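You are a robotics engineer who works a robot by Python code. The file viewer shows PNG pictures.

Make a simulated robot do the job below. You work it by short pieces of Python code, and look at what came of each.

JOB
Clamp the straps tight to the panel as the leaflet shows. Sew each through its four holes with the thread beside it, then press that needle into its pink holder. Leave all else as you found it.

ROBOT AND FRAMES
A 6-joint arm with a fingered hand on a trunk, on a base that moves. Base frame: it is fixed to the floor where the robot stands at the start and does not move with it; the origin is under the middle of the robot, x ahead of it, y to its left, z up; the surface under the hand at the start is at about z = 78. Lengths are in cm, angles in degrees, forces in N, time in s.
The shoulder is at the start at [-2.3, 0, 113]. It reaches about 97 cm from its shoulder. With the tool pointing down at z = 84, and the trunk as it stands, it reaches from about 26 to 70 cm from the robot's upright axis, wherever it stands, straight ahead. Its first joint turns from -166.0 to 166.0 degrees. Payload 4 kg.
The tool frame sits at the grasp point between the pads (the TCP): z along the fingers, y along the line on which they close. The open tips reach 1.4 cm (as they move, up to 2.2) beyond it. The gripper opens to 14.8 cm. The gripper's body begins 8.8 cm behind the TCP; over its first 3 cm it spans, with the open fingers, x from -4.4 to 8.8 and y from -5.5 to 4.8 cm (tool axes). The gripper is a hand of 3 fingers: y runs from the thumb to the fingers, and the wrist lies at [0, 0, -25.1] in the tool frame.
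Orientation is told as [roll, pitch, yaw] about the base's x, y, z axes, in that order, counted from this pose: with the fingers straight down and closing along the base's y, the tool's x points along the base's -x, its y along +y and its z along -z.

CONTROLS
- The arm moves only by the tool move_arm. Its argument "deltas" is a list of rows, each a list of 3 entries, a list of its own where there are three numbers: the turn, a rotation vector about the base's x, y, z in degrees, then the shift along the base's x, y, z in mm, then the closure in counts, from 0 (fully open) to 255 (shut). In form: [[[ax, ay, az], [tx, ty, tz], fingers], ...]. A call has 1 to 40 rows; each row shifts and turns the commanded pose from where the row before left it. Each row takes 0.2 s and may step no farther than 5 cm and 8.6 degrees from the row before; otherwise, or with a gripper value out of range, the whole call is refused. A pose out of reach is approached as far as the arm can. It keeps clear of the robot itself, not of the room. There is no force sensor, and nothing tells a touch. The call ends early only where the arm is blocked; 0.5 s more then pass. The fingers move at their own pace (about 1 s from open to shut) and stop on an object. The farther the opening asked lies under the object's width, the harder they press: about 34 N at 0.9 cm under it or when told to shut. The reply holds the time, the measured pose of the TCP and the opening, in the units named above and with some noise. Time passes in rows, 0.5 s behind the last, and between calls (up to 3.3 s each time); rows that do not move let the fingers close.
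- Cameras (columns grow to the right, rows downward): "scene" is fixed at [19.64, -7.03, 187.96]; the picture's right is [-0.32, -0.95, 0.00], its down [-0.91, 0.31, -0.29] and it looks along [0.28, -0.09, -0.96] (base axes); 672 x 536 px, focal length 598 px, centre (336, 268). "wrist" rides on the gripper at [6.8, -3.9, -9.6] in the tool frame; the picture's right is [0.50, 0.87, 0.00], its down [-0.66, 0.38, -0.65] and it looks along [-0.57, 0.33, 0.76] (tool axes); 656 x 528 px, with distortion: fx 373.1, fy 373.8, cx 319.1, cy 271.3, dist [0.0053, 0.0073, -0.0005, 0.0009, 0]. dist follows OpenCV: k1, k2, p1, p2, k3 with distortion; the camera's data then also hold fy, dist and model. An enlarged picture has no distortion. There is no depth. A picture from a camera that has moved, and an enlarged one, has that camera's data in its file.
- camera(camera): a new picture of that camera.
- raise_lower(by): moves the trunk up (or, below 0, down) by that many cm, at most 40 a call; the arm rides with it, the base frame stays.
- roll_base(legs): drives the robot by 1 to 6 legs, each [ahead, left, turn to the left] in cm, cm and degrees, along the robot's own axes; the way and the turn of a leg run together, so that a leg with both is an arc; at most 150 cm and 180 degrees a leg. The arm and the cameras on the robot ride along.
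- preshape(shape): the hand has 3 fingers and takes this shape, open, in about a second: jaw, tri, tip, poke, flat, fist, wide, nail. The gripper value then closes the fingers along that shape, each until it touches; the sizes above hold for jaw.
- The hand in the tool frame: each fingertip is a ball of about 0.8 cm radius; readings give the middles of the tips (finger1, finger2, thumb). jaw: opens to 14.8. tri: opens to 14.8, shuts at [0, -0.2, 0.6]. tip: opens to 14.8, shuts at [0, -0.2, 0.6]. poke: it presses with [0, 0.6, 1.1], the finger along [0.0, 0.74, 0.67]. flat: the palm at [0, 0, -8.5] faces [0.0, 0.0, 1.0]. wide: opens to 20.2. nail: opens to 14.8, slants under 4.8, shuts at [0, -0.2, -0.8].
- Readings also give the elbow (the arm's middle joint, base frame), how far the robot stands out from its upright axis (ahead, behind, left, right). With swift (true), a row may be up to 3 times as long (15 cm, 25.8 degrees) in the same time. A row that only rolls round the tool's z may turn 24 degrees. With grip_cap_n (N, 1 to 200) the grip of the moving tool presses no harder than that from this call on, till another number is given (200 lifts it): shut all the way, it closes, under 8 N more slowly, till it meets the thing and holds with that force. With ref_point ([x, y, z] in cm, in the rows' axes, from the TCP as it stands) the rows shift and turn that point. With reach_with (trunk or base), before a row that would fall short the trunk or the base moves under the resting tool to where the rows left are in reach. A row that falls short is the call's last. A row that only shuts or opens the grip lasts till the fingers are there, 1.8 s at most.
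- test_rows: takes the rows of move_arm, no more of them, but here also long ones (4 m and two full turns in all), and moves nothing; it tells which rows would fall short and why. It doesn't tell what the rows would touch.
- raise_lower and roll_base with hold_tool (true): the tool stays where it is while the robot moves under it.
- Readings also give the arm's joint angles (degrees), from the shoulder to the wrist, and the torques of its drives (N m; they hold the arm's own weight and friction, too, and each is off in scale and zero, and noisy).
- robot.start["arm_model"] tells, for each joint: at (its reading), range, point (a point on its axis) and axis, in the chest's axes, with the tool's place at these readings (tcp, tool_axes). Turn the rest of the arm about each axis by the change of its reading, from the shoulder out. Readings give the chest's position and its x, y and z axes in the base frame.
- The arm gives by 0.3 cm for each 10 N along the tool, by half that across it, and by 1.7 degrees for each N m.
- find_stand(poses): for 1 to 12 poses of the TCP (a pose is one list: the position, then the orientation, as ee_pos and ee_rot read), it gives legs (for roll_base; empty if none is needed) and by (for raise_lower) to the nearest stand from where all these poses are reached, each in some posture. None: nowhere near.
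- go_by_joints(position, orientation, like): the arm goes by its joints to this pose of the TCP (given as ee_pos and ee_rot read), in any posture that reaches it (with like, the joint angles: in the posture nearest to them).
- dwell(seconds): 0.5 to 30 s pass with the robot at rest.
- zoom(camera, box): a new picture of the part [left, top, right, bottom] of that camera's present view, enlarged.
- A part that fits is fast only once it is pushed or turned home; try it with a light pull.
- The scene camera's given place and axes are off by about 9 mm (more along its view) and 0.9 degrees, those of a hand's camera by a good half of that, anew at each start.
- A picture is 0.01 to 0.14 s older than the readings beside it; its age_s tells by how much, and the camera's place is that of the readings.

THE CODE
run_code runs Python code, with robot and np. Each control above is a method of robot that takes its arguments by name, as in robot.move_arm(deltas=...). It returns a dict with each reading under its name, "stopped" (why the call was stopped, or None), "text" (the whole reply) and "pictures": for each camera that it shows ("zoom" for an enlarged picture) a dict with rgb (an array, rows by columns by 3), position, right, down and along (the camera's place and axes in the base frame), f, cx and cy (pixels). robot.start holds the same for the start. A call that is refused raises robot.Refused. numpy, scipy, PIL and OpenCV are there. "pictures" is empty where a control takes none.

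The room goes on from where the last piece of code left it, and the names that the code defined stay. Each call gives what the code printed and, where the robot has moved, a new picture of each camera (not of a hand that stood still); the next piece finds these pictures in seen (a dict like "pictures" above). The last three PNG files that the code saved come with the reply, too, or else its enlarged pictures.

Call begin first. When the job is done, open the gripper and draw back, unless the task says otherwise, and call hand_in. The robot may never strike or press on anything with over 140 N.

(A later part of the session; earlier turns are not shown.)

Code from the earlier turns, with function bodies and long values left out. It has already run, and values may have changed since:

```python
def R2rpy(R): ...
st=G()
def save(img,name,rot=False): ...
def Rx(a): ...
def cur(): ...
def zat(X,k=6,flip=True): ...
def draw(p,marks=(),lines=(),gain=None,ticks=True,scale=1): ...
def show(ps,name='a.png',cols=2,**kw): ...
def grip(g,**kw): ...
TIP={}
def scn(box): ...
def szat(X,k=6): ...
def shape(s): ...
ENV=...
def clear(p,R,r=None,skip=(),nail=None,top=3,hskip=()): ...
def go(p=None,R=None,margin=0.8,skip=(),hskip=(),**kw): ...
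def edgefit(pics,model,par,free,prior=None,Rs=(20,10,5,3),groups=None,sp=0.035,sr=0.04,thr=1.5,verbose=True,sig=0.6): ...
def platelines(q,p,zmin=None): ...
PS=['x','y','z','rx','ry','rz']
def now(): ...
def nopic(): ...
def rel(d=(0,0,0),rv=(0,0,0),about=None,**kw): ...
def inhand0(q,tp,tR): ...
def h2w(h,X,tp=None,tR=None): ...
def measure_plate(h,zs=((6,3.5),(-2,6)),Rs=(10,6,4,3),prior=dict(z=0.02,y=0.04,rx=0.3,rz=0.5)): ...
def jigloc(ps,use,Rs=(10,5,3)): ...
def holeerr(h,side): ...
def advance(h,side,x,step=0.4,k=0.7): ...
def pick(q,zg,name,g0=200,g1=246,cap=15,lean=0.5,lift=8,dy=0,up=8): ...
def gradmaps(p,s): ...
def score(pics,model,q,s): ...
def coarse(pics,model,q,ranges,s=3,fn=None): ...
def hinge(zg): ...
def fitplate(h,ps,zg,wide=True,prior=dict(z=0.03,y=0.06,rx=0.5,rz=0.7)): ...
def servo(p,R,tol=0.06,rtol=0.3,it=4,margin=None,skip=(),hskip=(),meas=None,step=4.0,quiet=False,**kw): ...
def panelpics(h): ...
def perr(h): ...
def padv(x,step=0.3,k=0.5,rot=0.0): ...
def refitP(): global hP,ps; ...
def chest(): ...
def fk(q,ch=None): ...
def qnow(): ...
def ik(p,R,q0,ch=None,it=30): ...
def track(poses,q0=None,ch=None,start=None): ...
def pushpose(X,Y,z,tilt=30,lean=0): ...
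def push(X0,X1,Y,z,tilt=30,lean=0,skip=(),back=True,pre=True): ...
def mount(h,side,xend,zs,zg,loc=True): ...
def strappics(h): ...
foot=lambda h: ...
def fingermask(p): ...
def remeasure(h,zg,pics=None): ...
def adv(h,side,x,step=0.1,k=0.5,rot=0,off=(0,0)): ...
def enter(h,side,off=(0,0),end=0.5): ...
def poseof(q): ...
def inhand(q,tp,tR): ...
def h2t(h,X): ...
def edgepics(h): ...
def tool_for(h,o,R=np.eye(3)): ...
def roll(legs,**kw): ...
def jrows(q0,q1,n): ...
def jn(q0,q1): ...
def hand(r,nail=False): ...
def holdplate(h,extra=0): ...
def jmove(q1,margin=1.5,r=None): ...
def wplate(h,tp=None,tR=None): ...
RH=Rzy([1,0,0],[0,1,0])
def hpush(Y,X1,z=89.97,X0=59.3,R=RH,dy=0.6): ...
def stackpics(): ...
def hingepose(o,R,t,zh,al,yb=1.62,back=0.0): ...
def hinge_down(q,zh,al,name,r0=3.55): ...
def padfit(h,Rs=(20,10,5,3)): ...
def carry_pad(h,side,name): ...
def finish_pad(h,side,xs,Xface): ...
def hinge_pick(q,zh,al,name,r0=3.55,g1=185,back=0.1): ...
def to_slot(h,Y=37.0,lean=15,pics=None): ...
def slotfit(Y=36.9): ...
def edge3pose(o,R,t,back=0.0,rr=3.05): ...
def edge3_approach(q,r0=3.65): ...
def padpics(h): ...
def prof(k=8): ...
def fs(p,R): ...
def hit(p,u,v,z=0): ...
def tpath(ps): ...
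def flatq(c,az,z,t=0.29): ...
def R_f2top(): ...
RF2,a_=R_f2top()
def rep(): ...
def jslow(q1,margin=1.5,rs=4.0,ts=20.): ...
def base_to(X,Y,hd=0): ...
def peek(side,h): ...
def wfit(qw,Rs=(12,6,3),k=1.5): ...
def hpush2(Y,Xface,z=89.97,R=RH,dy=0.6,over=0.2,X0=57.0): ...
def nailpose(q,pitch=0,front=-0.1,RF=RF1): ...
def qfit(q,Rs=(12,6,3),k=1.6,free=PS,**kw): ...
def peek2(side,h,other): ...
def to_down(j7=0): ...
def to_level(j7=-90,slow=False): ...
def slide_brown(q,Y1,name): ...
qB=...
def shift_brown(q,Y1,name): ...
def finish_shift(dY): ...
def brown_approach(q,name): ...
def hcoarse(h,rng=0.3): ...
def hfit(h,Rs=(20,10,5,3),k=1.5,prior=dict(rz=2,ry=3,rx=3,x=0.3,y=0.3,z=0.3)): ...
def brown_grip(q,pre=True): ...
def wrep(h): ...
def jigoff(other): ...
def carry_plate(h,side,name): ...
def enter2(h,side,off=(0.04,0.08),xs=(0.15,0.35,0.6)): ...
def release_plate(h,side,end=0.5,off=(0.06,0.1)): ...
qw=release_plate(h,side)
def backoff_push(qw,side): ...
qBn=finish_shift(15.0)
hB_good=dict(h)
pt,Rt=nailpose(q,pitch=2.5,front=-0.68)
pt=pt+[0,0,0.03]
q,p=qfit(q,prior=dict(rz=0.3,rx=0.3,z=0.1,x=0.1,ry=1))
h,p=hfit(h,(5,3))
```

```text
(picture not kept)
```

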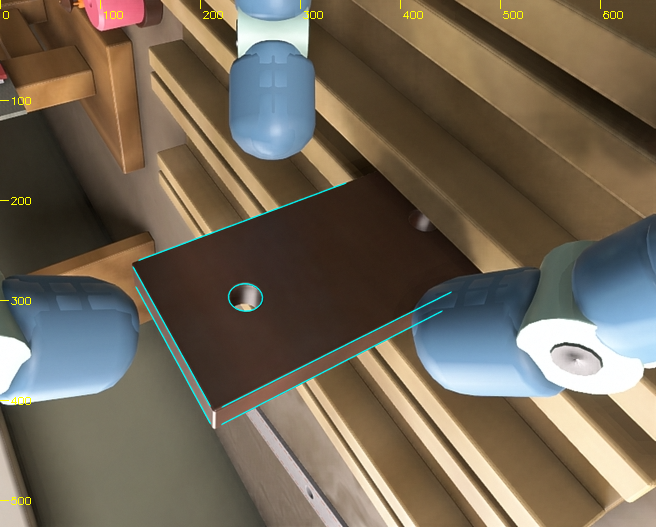

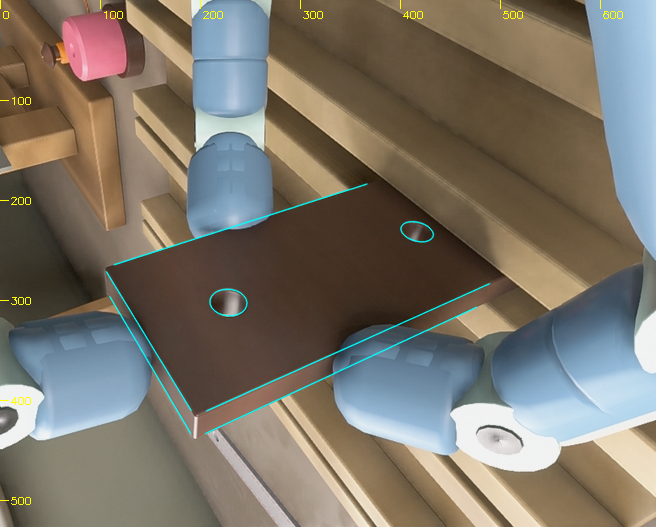

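```python
nopic()
rel([0.05,0,0.9],step=0.3); rel([0,0,1.1],step=0.3); now(); h.pop('zlo'); h,p=hfit(h,(8,4,3)); wrep(h)
assert h2w(h,[0,0,-6.8])[2]>80.8 and abs(h['z']-0.97)<0.25
side='L'; h=carry_plate(h,side,'B1'); d,im=jigoff('R'); print('jigoff',d)
h,p=enter2(h,side); peek2(side,h,'R')
```

```text
x=-0.094(0.010) y=0.162(0.016) z=1.202(0.027) rx=3.231(0.133) ry=-1.920(0.175) rz=2.437(0.206) | n [169] med [0.6]
tips in plate [[0.2, -0.1, 2.45], [0.05, -2.77, -1.53], [0.37, 2.41, -1.87]] w 4.53
foot [50.12 36.51 81.35] hole [49.92 36.13 88.14] [ 3.1 -1.9  3.1]
x=-0.163(0.012) y=0.168(0.021) z=1.279(0.032) rx=3.433(0.159) ry=-1.521(0.191) rz=2.713(0.270) | n [102] med [0.6]
tips in plate [[0.47, -0.1, 2.37], [0.25, -2.55, -1.23], [0.48, 2.01, -1.59]] w 3.56
servo 3 at [59.32  2.38 92.39] err [ 0.02 -0.04 -0.05] [ 0.12 -0.06 -0.09] w 3.49
x=-0.251(0.013) y=0.127(0.025) z=1.302(0.035) rx=3.490(0.188) ry=-2.342(0.197) rz=1.924(0.298) | n [106] med [0.9]
tips in plate [[0.62, -0.23, 2.3], [0.29, -2.6, -1.15], [0.56, 1.88, -1.44]] w 3.49
holes [-1.68  0.05 -0.06] [-1.66  0.04 -0.06]
holes [-1.1  -0.01 -0.07] [-1.08 -0.02 -0.07]
jigoff [ 0.013 -0.041  0.054]
holes [-0.76  0.05  0.07] [-0.74  0.04  0.07]
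x=-0.212(0.019) y=0.229(0.026) z=1.475(0.040) rx=5.262(0.225) ry=-1.645(0.239) rz=3.060(0.406) | n [75] med [1.0]
tips in plate [[0.79, -0.11, 2.15], [0.32, -2.67, -1.17], [0.66, 1.81, -1.7]] w 3.54
holes [-0.43  0.21  0.21] [-0.48  0.36  0.22]
x=-0.140(0.019) y=0.107(0.024) z=1.325(0.036) rx=5.043(0.254) ry=-1.714(0.293) rz=2.070(0.314) | n [66] med [0.8]
tips in plate [[0.7, 0.03, 2.38], [0.23, -2.34, -1.0], [0.56, 1.96, -1.52]] w 3.41
moved in hand 0.21 0.23
at 2186 s; pictures: scene, wrist, z.png, a.png
```

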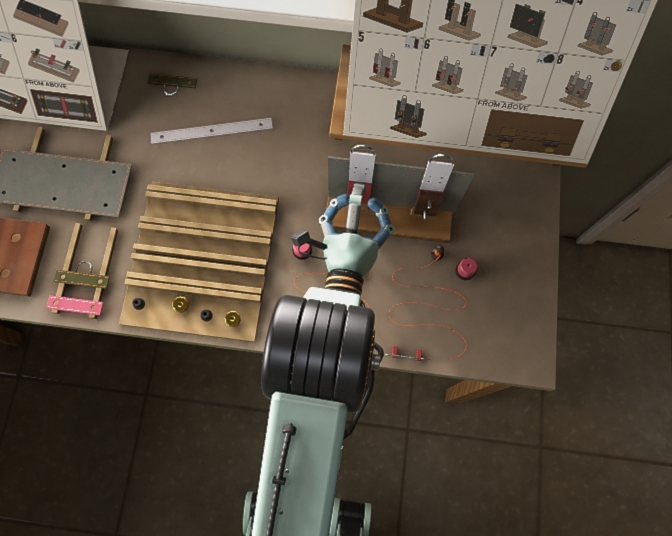

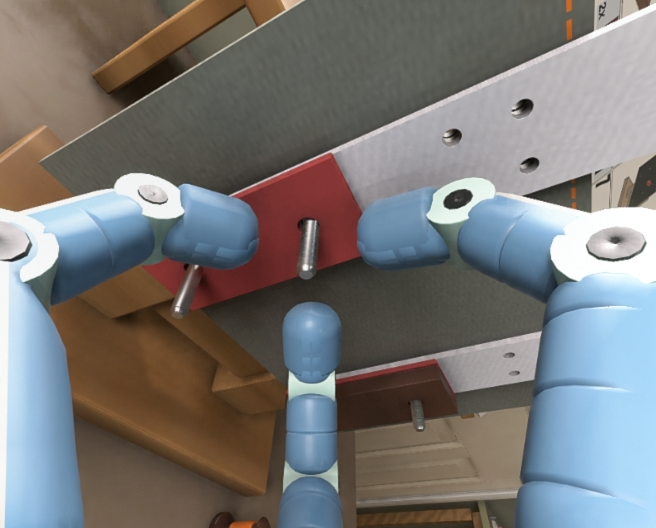

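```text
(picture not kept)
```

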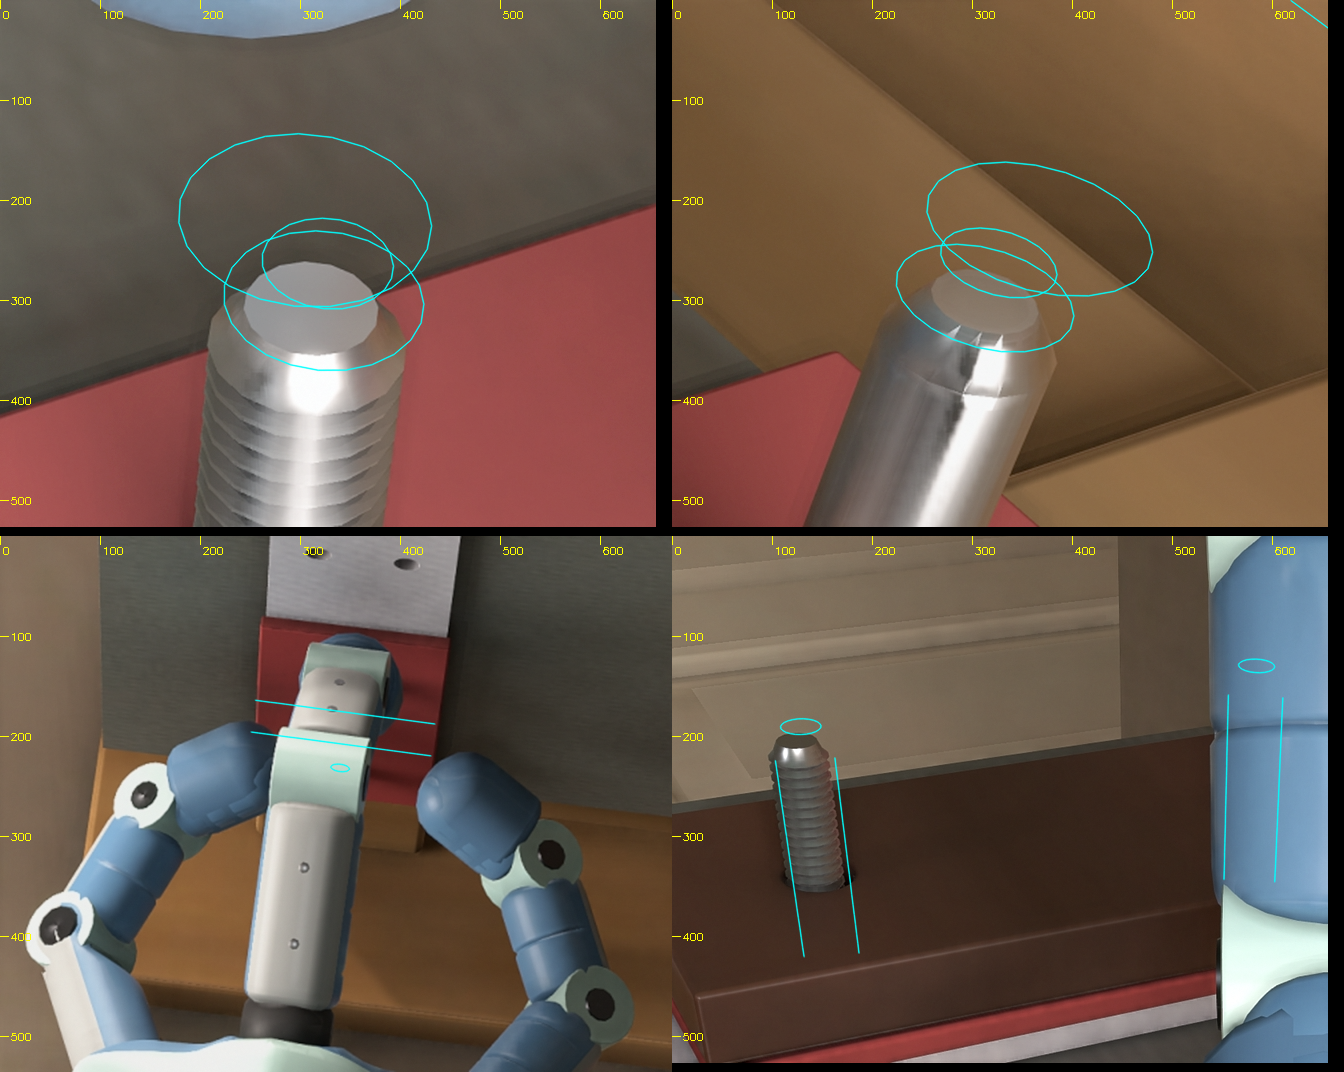

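```python
nopic()
st.held=None
rel([-6,0,0],step=1); go([52,3,102],quiet=True); go([50,-22,106],quiet=True); now()
show([scn([100,170,436,438]),scn([0,0,672,536])])
```

```text
at 2195 s; pictures: scene, wrist, z.png, a.png
```

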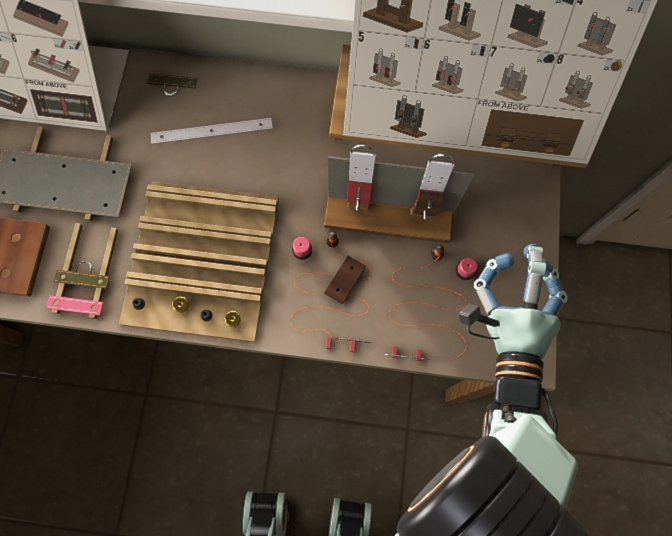

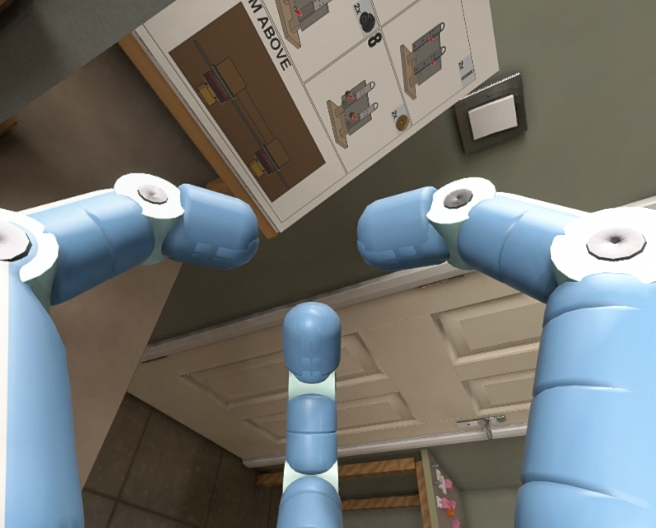

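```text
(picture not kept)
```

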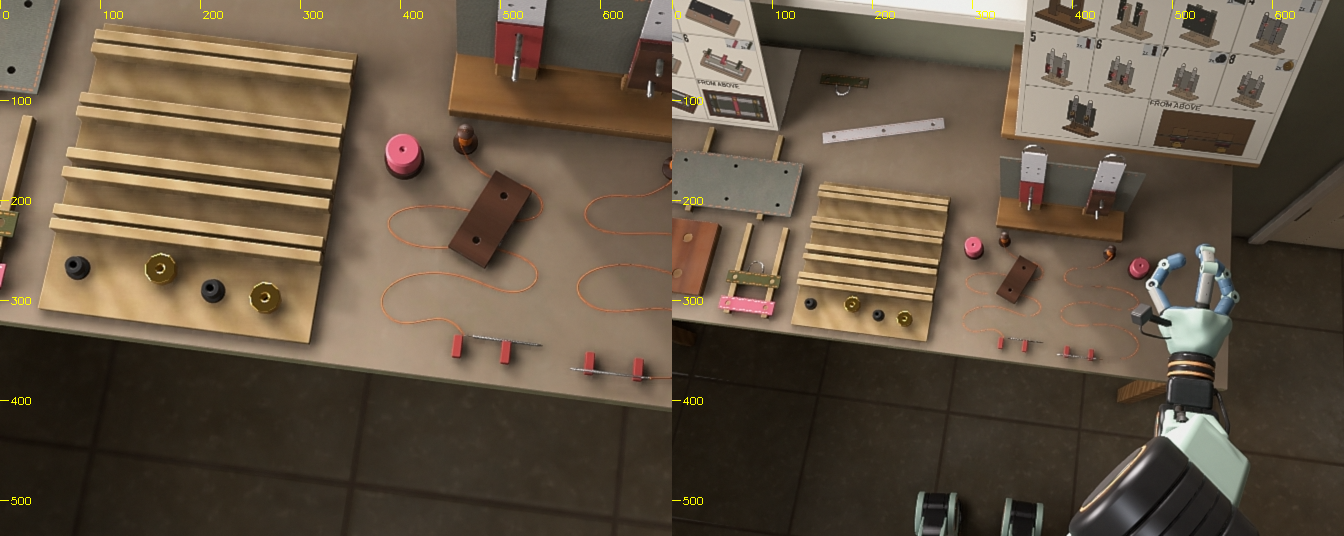

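```python
nopic()
s=scn([289,234,401,324]); print(hit(s,336,268,78.6))
go([52,0,104],Rx(90)@RH,quiet=True); to_down(0)
show([s])
```

```text
[50.731  3.301 78.6  ]
t 2202.8 W [ 54.37   7.32 103.81] [ 86.5   1.7 -88. ] w 3.41 J [0, 32, 134, 0, -80, 2]
t 2205.6 W [ 43.16   6.82 105.22] [ 18.7   0.3 -88.7] w 3.41 J [0, 5, 119, 0, 30, 1]
t 2206.8 W [ 36.26   6.42 101.57] [  0.6  -0.2 -87.9] w 3.41 J [0, 8, 119, 0, 45, 0]
at 2208 s; pictures: scene, wrist, z.png, a.png
```

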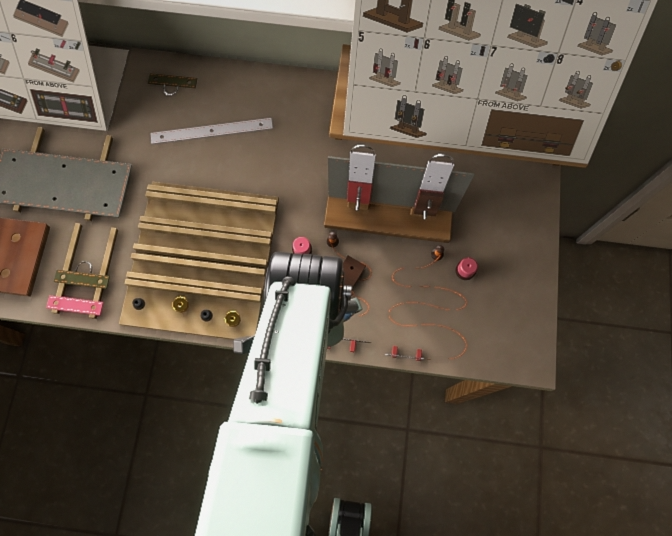

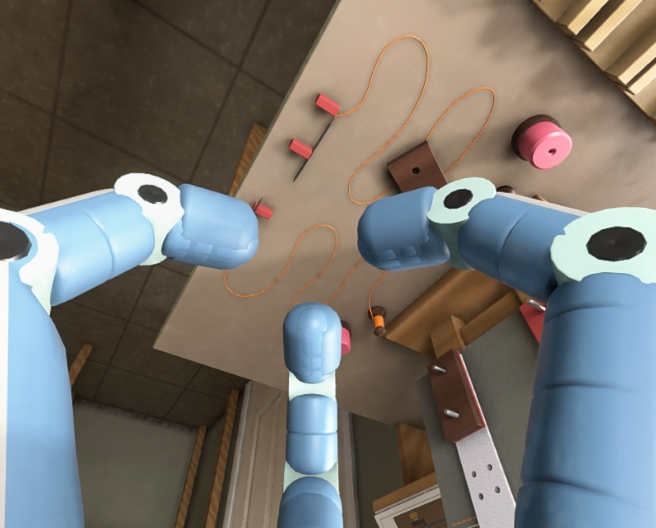

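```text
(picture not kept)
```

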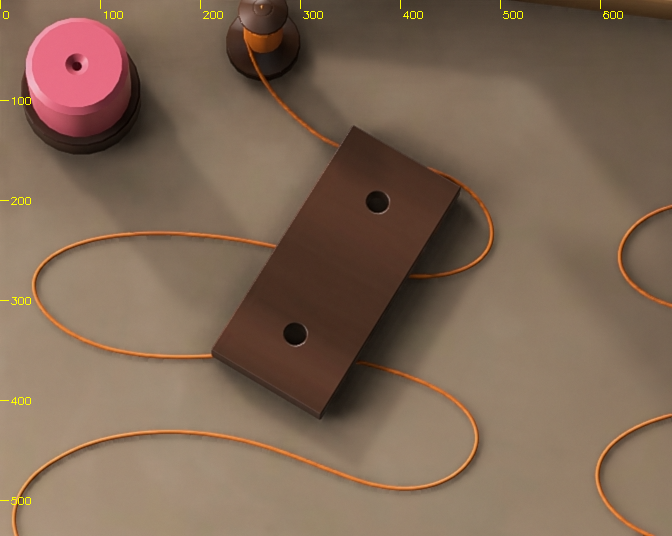

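```python
nopic()
a=hit(s,377,202,78.65); b=hit(s,295,334,78.65); az=np.degrees(np.arctan2(*(a-b)[[1,0]])); print(a,b,np.linalg.norm(a-b),az)
qF=flatq((a+b)/2,az,77.9,0.75); o,R=poseof(qF); Rt=R@RF2; pt=o+R@[0,0,1.8-2.42]; print(clear(pt,Rt,3.7,top=4))
grip(156); go(pt+[0,0,12],Rt,quiet=True); go(pt+[0,0,4.5],step=2); now()
p=fingermask(zat(o+R@[0,0,-2.5],1.6)); qF=edgefit([p],platelines,qF,PS,Rs=(20,10,5,3),prior=dict(z=0.3,ry=2,rz=2))
o,R=poseof(qF); Rt=R@RF2; pt=o+R@[0,0,1.8-2.42]; print(R2rpy(Rt))
servo(pt+[0,0,1.6],Rt,tol=0.08,step=1,it=3); qF,p=qfit(qF,prior=dict(ry=1,rz=1),k=1.4)
save(draw(p,lines=platelines(qF,p)),'a.png')
```

```text
[53.019  2.29  78.65 ] [48.441  4.3   78.65 ] 5.000883678283298 -23.708176812080293
[(0.65, 'table', 'f1tip'), (1.79, 'jigbase', 'f22'), (2.14, 'holdL', 'f11'), (3.78, 'studLL', 'palm')]
t 2215.0 W [52.91  2.62 83.14] [ -0.2   0.1 -53.9] w 5.73 J [4, 46, 85, 1, 41, -39]
x=53.007(0.008) y=2.386(0.007) z=78.620(0.017) rx=0.193(0.089) ry=-1.373(0.250) rz=-0.652(0.568) | n [151] med [0.5]
[  0.127  -1.515 -53.895]
servo 3 at [52.49  2.57 80.19] err [-0.05  0.07  0.01] [ 0.06  0.19 -0.  ] w 5.73
x=53.046(0.006) y=2.330(0.006) z=78.765(0.010) rx=0.264(0.079) ry=-1.064(0.167) rz=-0.382(0.438) | n [178] med [0.5]
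tips [[-1.57, 3.09, -2.36], [-1.73, -0.01, 3.04], [-1.63, -3.26, -2.46]]
at 2221 s; pictures: scene, wrist, z.png, a.png
```

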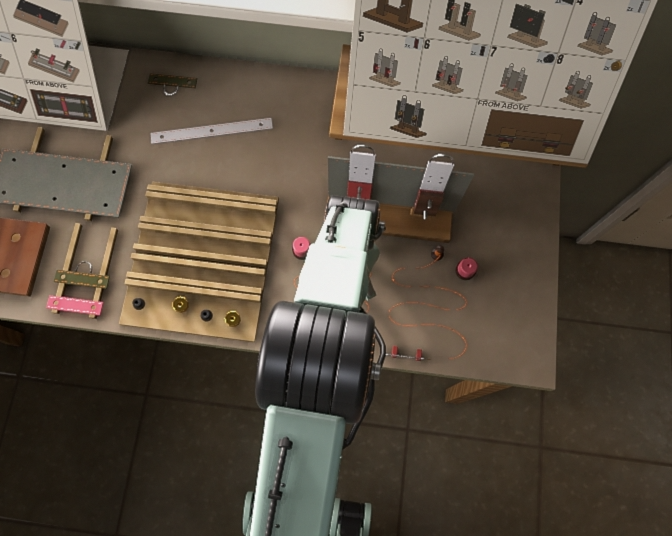

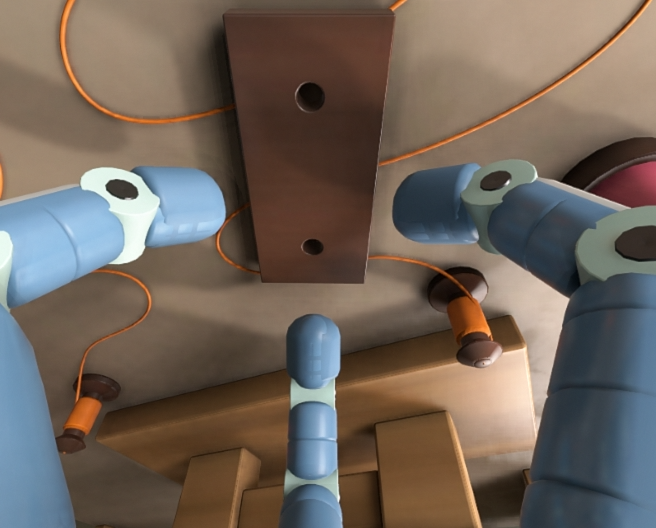

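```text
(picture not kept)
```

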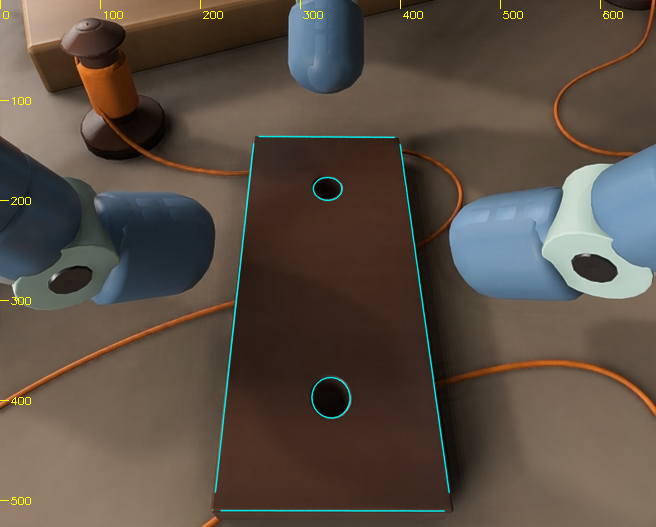

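```python
nopic()
qF=dict(qF,ry=0,rz=0); o,R=poseof(qF); Rt=R@RF2; pt=o+R@[0,0,1.8-2.42]
servo(pt+[0,0,0.9],Rt,tol=0.08,step=0.4,it=2); rep()
def touch_down(maxd=1.6,lagmax=0.22,step=0.2):
    off=cur()[0][2]-st.tp[2]; T0=st.last['joint torques'][1]
    for i in range(int(maxd/step)):
        rel([0,0,-step],step=step); now(); lag=st.tp[2]-(cur()[0][2]-off); dT=st.last['joint torques'][1]-T0
        print('z %.2f lag %.2f dT %.1f'%(st.tp[2],lag,dT))
        if lag>lagmax and dT>1.5: break
touch_down(); rep()
grip(205,grip_cap_n=5); robot.dwell(seconds=1); now(); rep(); q2,p=qfit(qF,Rs=(20,10,5,3),k=1.4,prior=dict(rz=2,ry=2)); save(draw(p,lines=platelines(q2,p),gain=1.3),'a.png')
```

```text
servo 2 at [52.56  2.75 79.76] err [-0.08 -0.17 -0.1 ] [-0.18 -0.29 -0.02] w 5.73
cmd 79.60 meas 79.76 tips [[3.09, 1.8, -0.16], [-3.14, 1.81, -0.26], [0.01, -3.75, -0.19]] inplate [[-1.17, 3.29, -2.39], [-1.23, 0.19, 3.01], [-1.19, -3.06, -2.5]] tq [-24.32, -3.62]
z 79.58 lag 0.02 dT -0.3
z 79.31 lag -0.05 dT -0.3
z 79.15 lag -0.02 dT -0.6
z 78.89 lag -0.07 dT -0.4
z 78.72 lag -0.04 dT 0.1
z 78.66 lag 0.10 dT 2.6
z 78.70 lag 0.33 dT 4.1
cmd 78.20 meas 78.70 tips [[3.18, 1.76, -0.29], [-3.2, 1.79, -0.28], [-0.03, -3.67, -0.26]] inplate [[-0.23, 3.16, -2.55], [-0.19, -0.01, 2.98], [-0.21, -3.15, -2.49]] tq [-20.2, -2.63]
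cmd 78.20 meas 78.34 tips [[2.42, 1.47, -0.69], [-2.19, 1.22, -0.98], [-0.06, -3.03, -0.68]] inplate [[-0.27, 2.7, -2.11], [-0.53, 0.19, 1.76], [-0.26, -2.43, -2.21]] tq [-24.42, -3.52]
x=52.528(0.009) y=2.669(0.007) z=79.091(0.012) rx=1.996(0.090) ry=-3.710(0.175) rz=-0.632(0.419) | n [127] med [0.7]
tips [[-0.07, 2.56, -1.58], [-0.06, 0.16, 2.38], [-0.01, -2.58, -1.52]]
at 2242 s; pictures: scene, wrist, z.png, a.png
```

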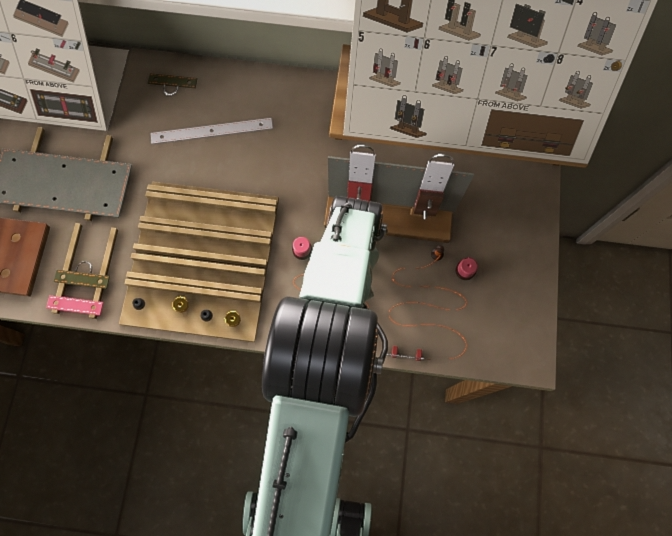

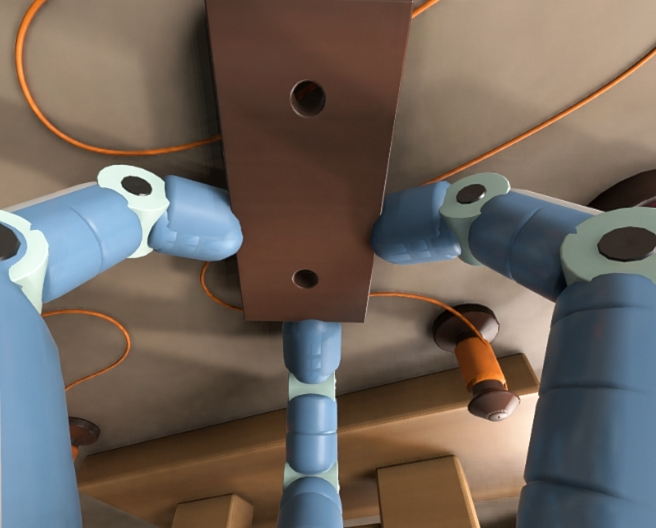

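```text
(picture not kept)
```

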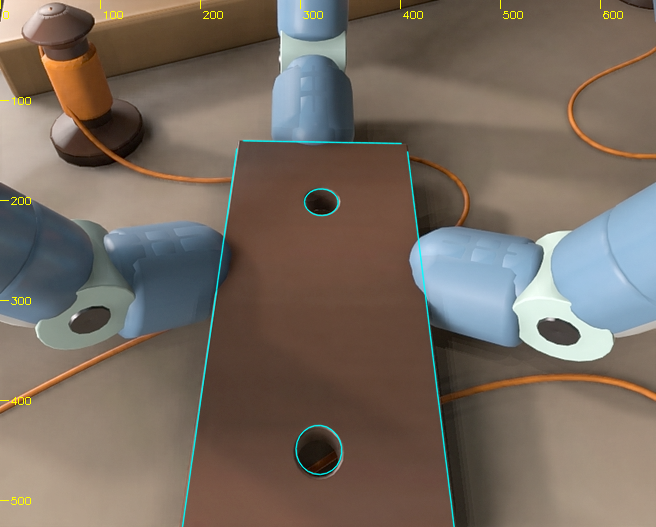

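```python
nopic()
h=inhand(q2,st.tp,st.tR); h,p=hfit(h,(5,3))
rel([0,0,1.7],step=0.5); now(); h,p=hfit(h,(12,6,3)); robot.dwell(seconds=3); now(); h,p=hfit(h,(6,3))
for d in([0,2,0],[-2,-2,0],[2,0,0]):
    rel(d,step=1); now(); h,p=hfit(h,(8,4,3))
save(draw(p,lines=platelines(h,p),gain=1.3),'a.png')
```

```text
x=-0.049(0.006) y=-0.166(0.009) z=0.774(0.011) rx=0.054(0.073) ry=-0.501(0.154) rz=0.153(0.395) | n [130] med [0.6]
tips in plate [[-0.06, 2.56, -1.56], [-0.01, 0.16, 2.39], [-0.01, -2.58, -1.5]] w 3.8
x=-0.099(0.006) y=-0.130(0.008) z=0.814(0.010) rx=0.115(0.068) ry=-1.290(0.155) rz=-0.054(0.406) | n [129] med [0.5]
tips in plate [[-0.04, 2.59, -1.51], [0.11, 0.19, 2.34], [0.02, -2.55, -1.45]] w 3.8
x=-0.130(0.006) y=-0.157(0.007) z=0.809(0.010) rx=0.533(0.069) ry=-0.106(0.151) rz=0.844(0.399) | n [130] med [0.5]
tips in plate [[0.02, 2.62, -1.54], [0.06, 0.24, 2.34], [0.01, -2.52, -1.44]] w 3.77
x=-0.133(0.006) y=-0.155(0.007) z=0.806(0.010) rx=0.544(0.069) ry=-0.041(0.148) rz=0.718(0.400) | n [129] med [0.5]
tips in plate [[0.02, 2.62, -1.54], [0.06, 0.24, 2.34], [0.01, -2.52, -1.44]] w 3.77
x=-0.134(0.006) y=-0.158(0.007) z=0.807(0.010) rx=0.553(0.068) ry=-0.067(0.148) rz=0.921(0.394) | n [130] med [0.5]
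tips in plate [[0.02, 2.62, -1.54], [0.06, 0.25, 2.34], [0.0, -2.52, -1.44]] w 3.77
x=-0.131(0.006) y=-0.163(0.007) z=0.804(0.010) rx=0.548(0.067) ry=0.008(0.143) rz=0.998(0.388) | n [128] med [0.5]
tips in plate [[0.03, 2.62, -1.55], [0.05, 0.25, 2.33], [-0.0, -2.52, -1.44]] w 3.77
at 2258 s; pictures: scene, wrist, z.png, a.png
```

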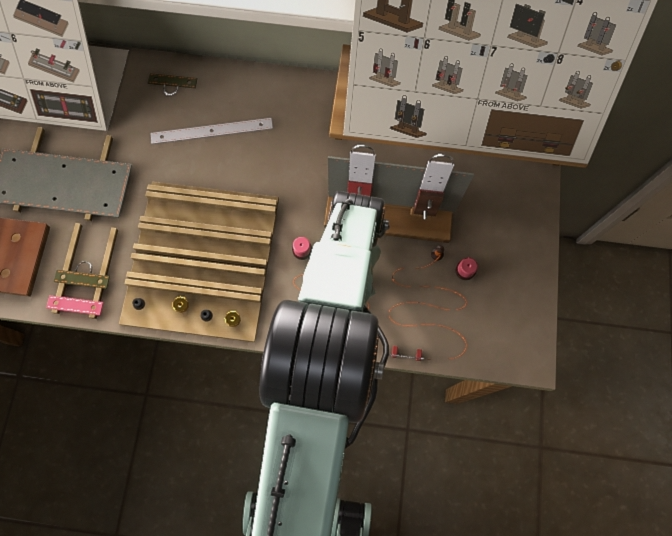

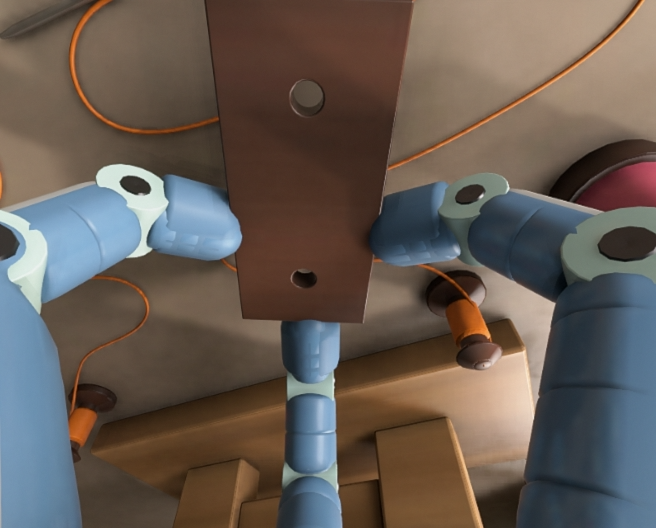

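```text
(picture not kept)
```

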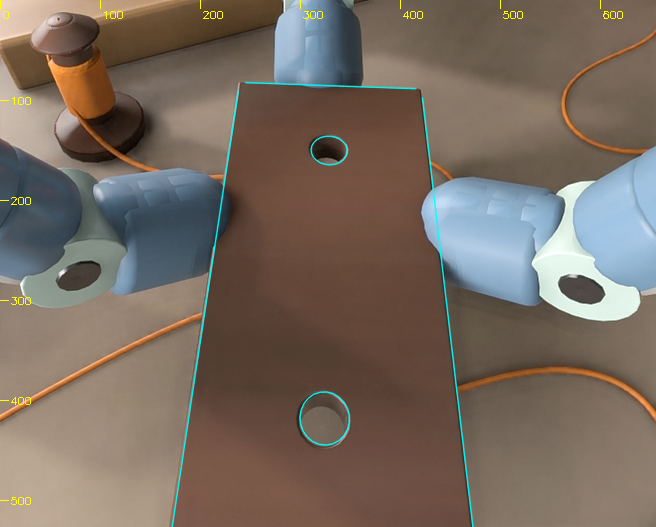

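```python
nopic()
def held_ok(h,tol=0.25):
    h2,p=hfit(h,(10,5,3)); r=np.linalg.norm(st.tips[:,:2],axis=1)
    if min(r[0],r[2])<2.6 or np.linalg.norm(h2t(h2,[0,0,-2.5])-h2t(h,[0,0,-2.5]))>tol: raise RuntimeError('grip changed %s'%r)
    return h2
holdplate(h); rel([-3,3,11],step=1.5); now(); h=held_ok(h); print(qnow())
for q1 in([0,28,108,0,25,-60.],[0,38,120,0,-25,-60.],[0,50,125,0,-90,-60.]):
    print(fk(np.array(q1))[0]); print(jslow(np.array(q1),rs=3,ts=12)); now(); h=held_ok(h)
```

```text
x=-0.129(0.006) y=-0.140(0.008) z=0.831(0.010) rx=0.374(0.072) ry=-0.199(0.150) rz=1.673(0.393) | n [131] med [0.6]
tips in plate [[0.08, 2.61, -1.52], [0.09, 0.22, 2.35], [-0.01, -2.53, -1.44]] w 3.77
[  1.6  34.5  94.    0.6  44.5 -36. ]
[48.515  7.085 91.304]
t 2266.4 W [48.48  6.96 91.33] [  6.  -10.4 -28.5] w 3.77 J [0, 28, 108, 0, 25, -60]
(5.81, 'studLU', 'f21')
x=-0.136(0.006) y=-0.124(0.007) z=0.819(0.010) rx=0.420(0.063) ry=-0.113(0.148) rz=1.144(0.404) | n [132] med [0.4]
tips in plate [[0.05, 2.61, -1.5], [0.08, 0.23, 2.37], [0.01, -2.53, -1.41]] w 3.77
[52.725  7.236 84.813]
t 2270.1 W [52.82  7.31 84.69] [ 22.5 -33.6 -34.8] w 3.79 J [0, 38, 120, 0, -25, -60]
(2.07, 'table', 'held')
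x=-0.141(0.005) y=-0.111(0.006) z=0.817(0.009) rx=0.382(0.062) ry=-0.161(0.143) rz=1.020(0.383) | n [132] med [0.4]
tips in plate [[-0.07, 2.53, -1.49], [0.08, 0.22, 2.38], [0.01, -2.53, -1.4]] w 3.79
[56.004  7.355 94.265]
Traceback (most recent call last):
  File "code177", line 8, in <module>
    print(fk(np.array(q1))[0]); print(jslow(np.array(q1),rs=3,ts=12)); now(); h=held_ok(h)
                                      ~~~~~^^^^^^^^^^^^^^^^^^^^^^^^^
  File "code132", line 10, in jslow
    if c[0]<margin: raise RuntimeError('clearance %s'%(c,))
                    ^^^^^^^^^^^^^^^^^^^^^^^^^^^^^^^^^^^^^^^
RuntimeError: clearance (1.12, 'holdL', 'held')
at 2271 s; pictures: scene, wrist, z.png
```

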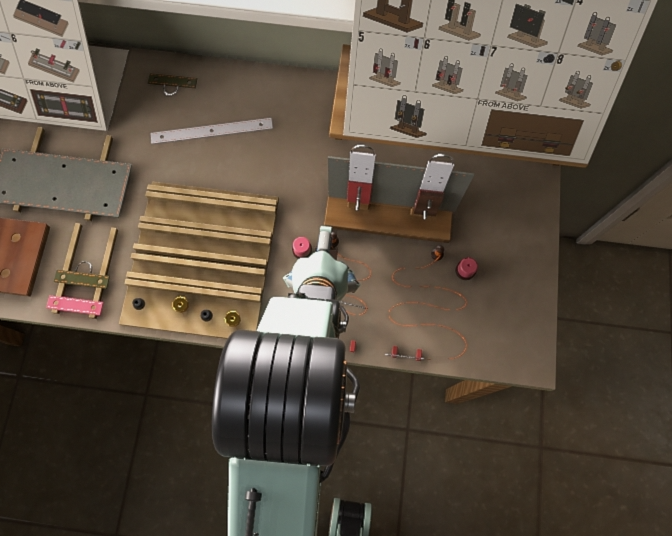

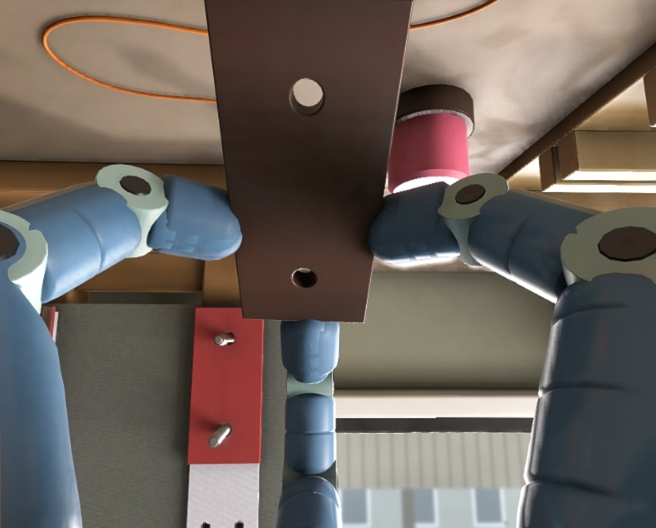

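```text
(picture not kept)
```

```python
nopic()
rel([-1,0,7],step=1.2); now(); print(qnow())
print(jslow(np.array([0,46,128,0,-88,-60.]),rs=3,ts=12)); now(); h=held_ok(h)
side='L'; pt,Rt=tool_for(h,TIP[side+'U']+[-3.0,0,0]); servo(pt,Rt,tol=0.1,margin=0.5,step=1.0,it=3); h=held_ok(h)
t=h['t']; adv(h,side,-t-0.9,0.4,rot=0.5); adv(h,side,-t-0.25,0.2,rot=0.4); h=held_ok(h); peek(side,h)
```

```text
[  0.1  27.1 123.4  -0.2 -17.5 -59.9]
t 2280.6 W [55.15  7.12 96.15] [ 83.5 -59.8 -82.2] w 3.79 J [0, 46, 128, 0, -88, -60]
(4.93, 'studLU', 'held')
x=-0.144(0.005) y=-0.085(0.006) z=0.823(0.009) rx=0.252(0.063) ry=-0.188(0.141) rz=1.066(0.373) | n [132] med [0.4]
tips in plate [[-0.06, 2.53, -1.46], [0.14, 0.05, 2.43], [0.01, -2.54, -1.38]] w 3.79
servo 3 at [58.91  2.93 92.35] err [-0.01 -0.13  0.05] [ 0.08  0.36 -0.04] w 3.79
x=-0.144(0.005) y=-0.108(0.007) z=0.807(0.009) rx=0.347(0.060) ry=-0.050(0.138) rz=1.163(0.367) | n [132] med [0.3]
tips in plate [[-0.07, 2.54, -1.48], [0.11, 0.06, 2.41], [-0.0, -2.53, -1.4]] w 3.79
holes [-1.76  0.04  0.02] [-1.74  0.05  0.02]
holes [-0.95 -0.08  0.15] [-0.97 -0.09  0.15]
x=-0.129(0.005) y=-0.126(0.007) z=0.774(0.009) rx=0.534(0.064) ry=-0.638(0.150) rz=0.739(0.388) | n [132] med [0.5]
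tips in plate [[-0.14, 2.53, -1.51], [0.1, 0.07, 2.39], [-0.04, -2.54, -1.41]] w 3.79
at 2292 s; pictures: scene, wrist, z.png, a.png
```

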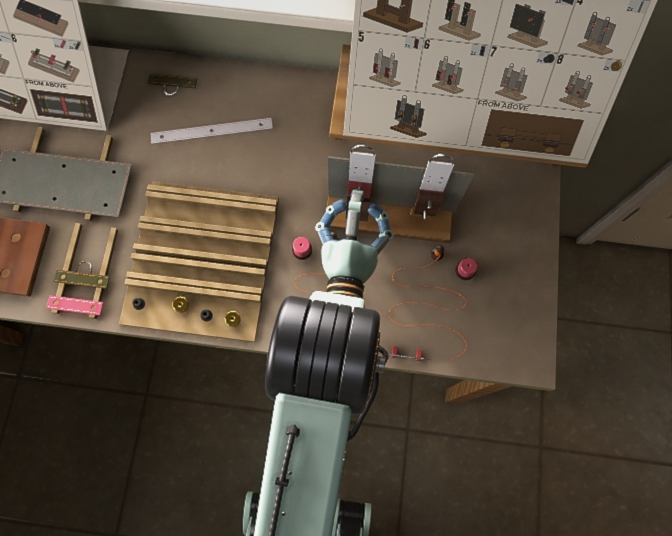

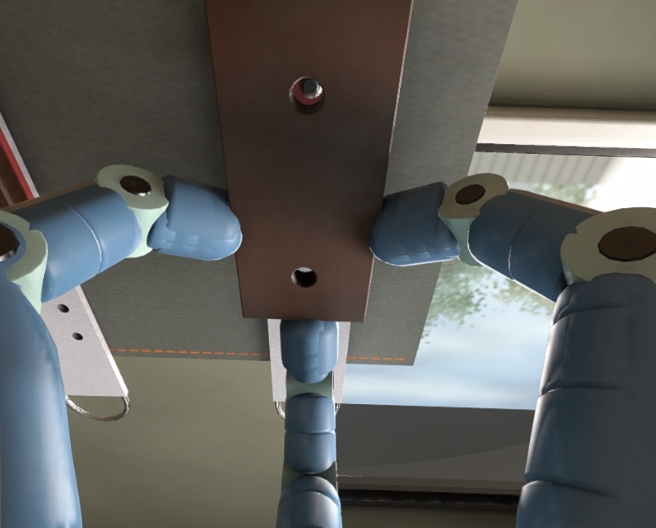

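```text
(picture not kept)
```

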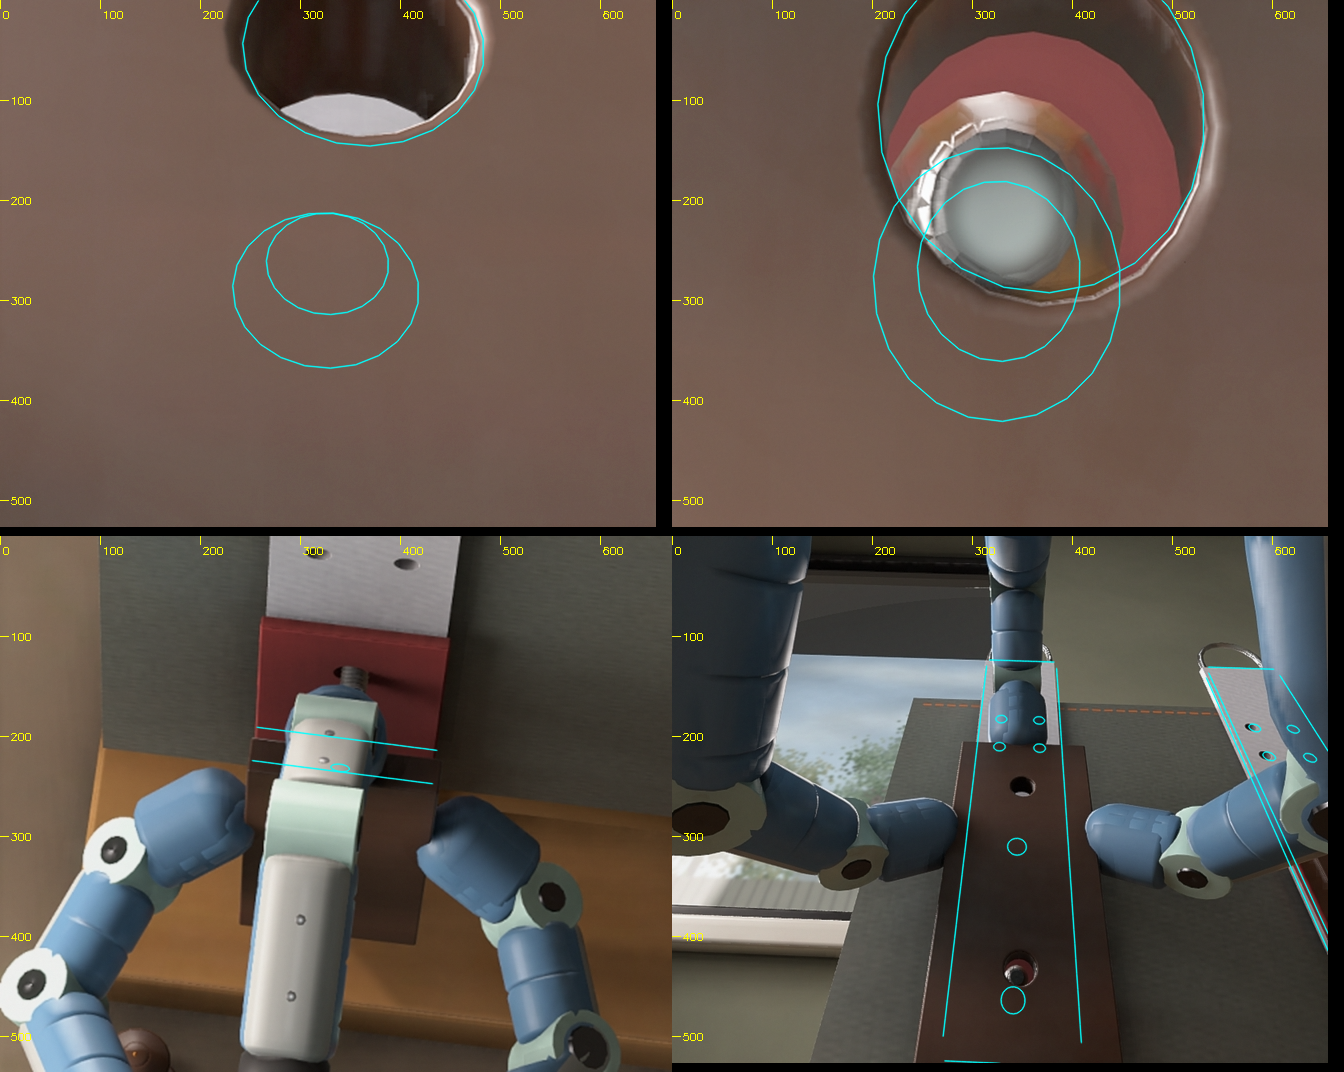

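```python
nopic()
h,p=enter2(h,side,off=(0.01,0.11)); peek(side,h)
```

```text
holes [-0.79  0.06  0.08] [-0.77  0.07  0.08]
x=-0.127(0.006) y=-0.129(0.007) z=0.771(0.009) rx=0.506(0.063) ry=-0.587(0.150) rz=0.879(0.385) | n [133] med [0.5]
tips in plate [[-0.14, 2.53, -1.51], [0.1, 0.06, 2.39], [-0.04, -2.54, -1.42]] w 3.79
holes [-0.67 -0.03  0.08] [-0.65 -0.03  0.08]
x=-0.129(0.005) y=-0.126(0.007) z=0.773(0.009) rx=0.514(0.064) ry=-0.583(0.150) rz=0.873(0.387) | n [133] med [0.5]
tips in plate [[-0.13, 2.53, -1.51], [0.1, 0.06, 2.39], [-0.04, -2.54, -1.41]] w 3.79
moved in hand 0.0 0.0
holes [-0.4   0.01  0.18] [-0.38  0.01  0.18]
x=-0.130(0.005) y=-0.121(0.007) z=0.776(0.009) rx=0.498(0.063) ry=-0.679(0.147) rz=0.849(0.385) | n [134] med [0.4]
tips in plate [[-0.13, 2.52, -1.5], [0.11, 0.06, 2.39], [-0.04, -2.54, -1.41]] w 3.79
moved in hand 0.01 0.01
holes [-0.25  0.    0.09] [-0.22  0.01  0.09]
x=-0.118(0.005) y=-0.104(0.007) z=0.783(0.009) rx=0.711(0.065) ry=-0.853(0.150) rz=0.623(0.397) | n [133] med [0.5]
tips in plate [[-0.07, 2.54, -1.51], [0.01, 0.23, 2.47], [-0.03, -2.56, -1.39]] w 3.79
moved in hand 0.03 0.04
at 2303 s; pictures: scene, wrist, z.png, a.png
```

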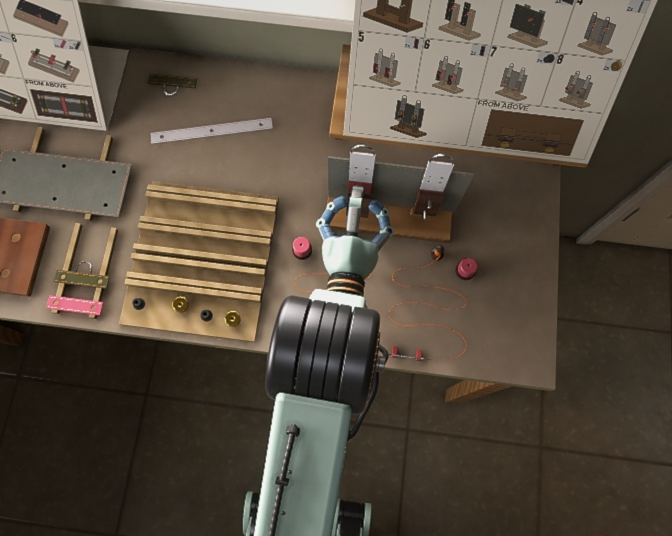

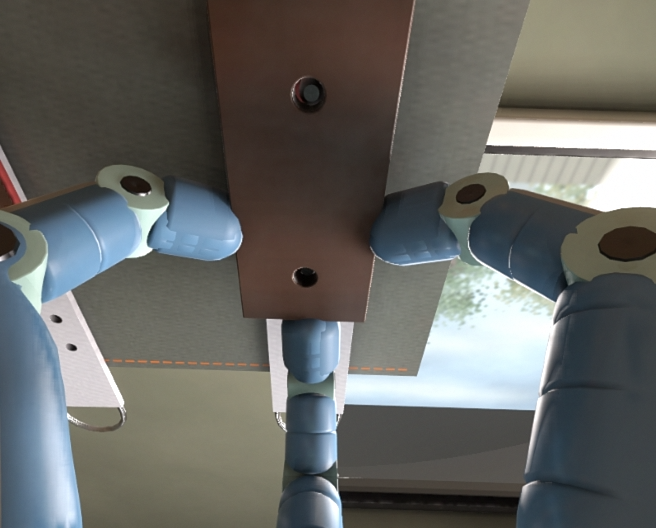

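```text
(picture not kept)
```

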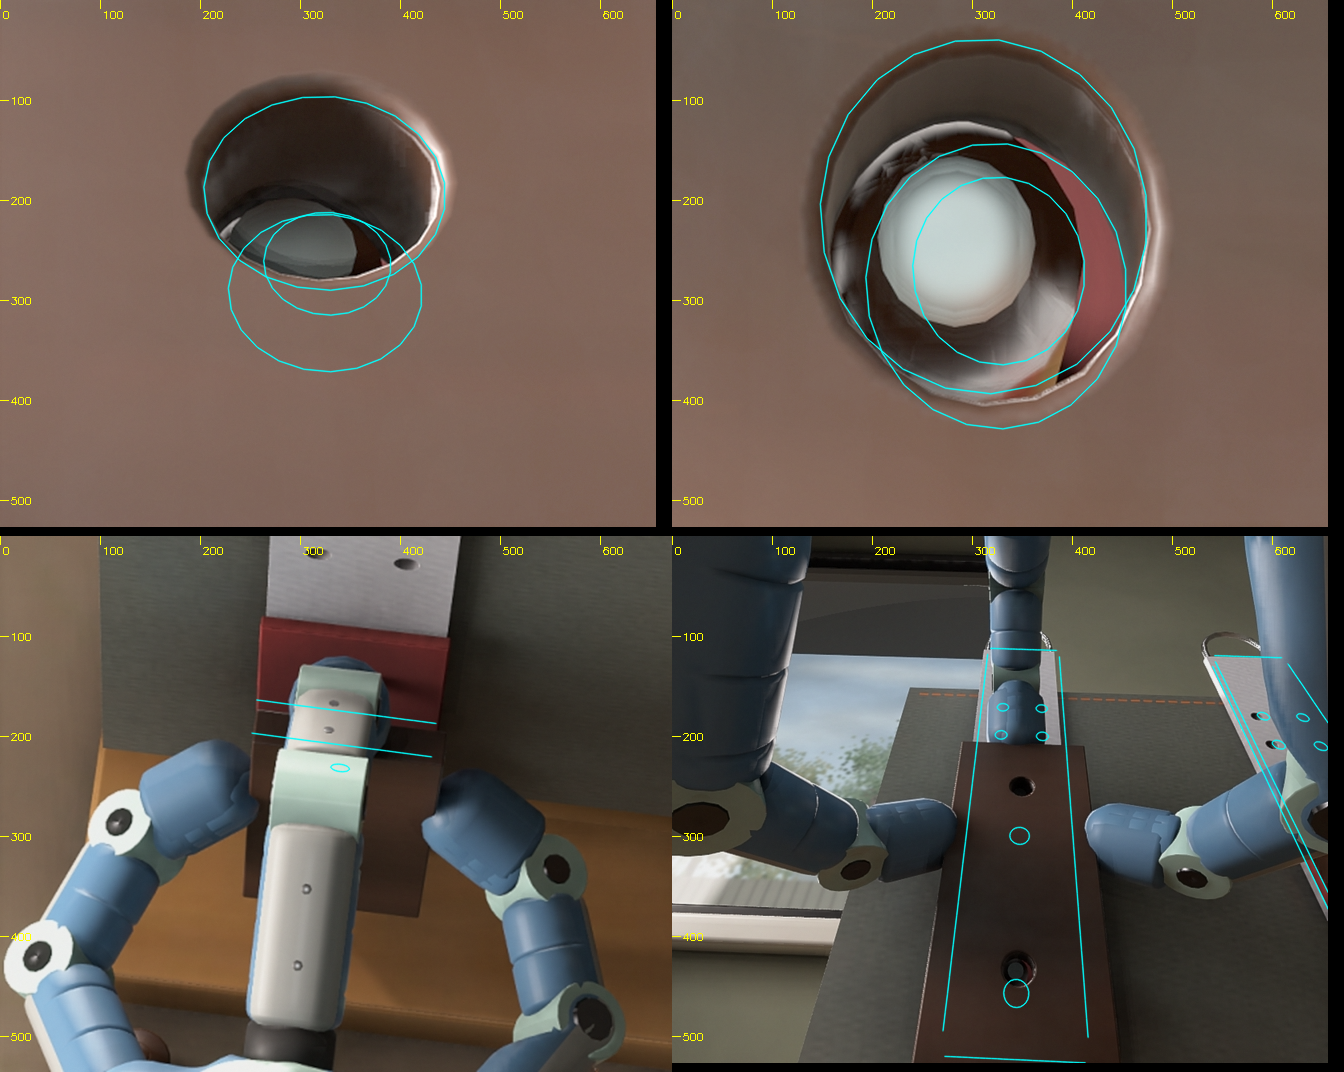

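```python
nopic()
qw=release_plate(h,side,end=0.55,off=(0.06,0.08))
```

```text
holes [0.16 0.03 0.11] [0.21 0.06 0.11]
holes [ 0.64 -0.02  0.02] [0.69 0.   0.02]
x=-0.171(0.006) y=-0.073(0.007) z=0.841(0.009) rx=0.333(0.070) ry=-0.886(0.146) rz=0.778(0.383) | n [133] med [0.5]
tips in plate [[-0.0, 2.59, -1.44], [0.09, 0.14, 2.39], [0.03, -2.52, -1.36]] w 3.81
[[3.12, 1.83, -0.17], [-3.15, 1.83, -0.18], [-0.03, -3.7, -0.22]]
x=61.773(0.009) y=2.564(0.005) z=92.521(0.007) rx=0.380(0.065) ry=-0.026(0.142) rz=-0.211(0.396) | n [146] med [0.5]
U [ 0.69 -0.08  0.06] L [ 0.74 -0.05  0.06] tips [[0.39, 3.27, -2.05], [0.87, 0.37, 3.49], [0.35, -3.09, -1.81]]
at 2314 s; pictures: scene, wrist, z.png, a.png
```

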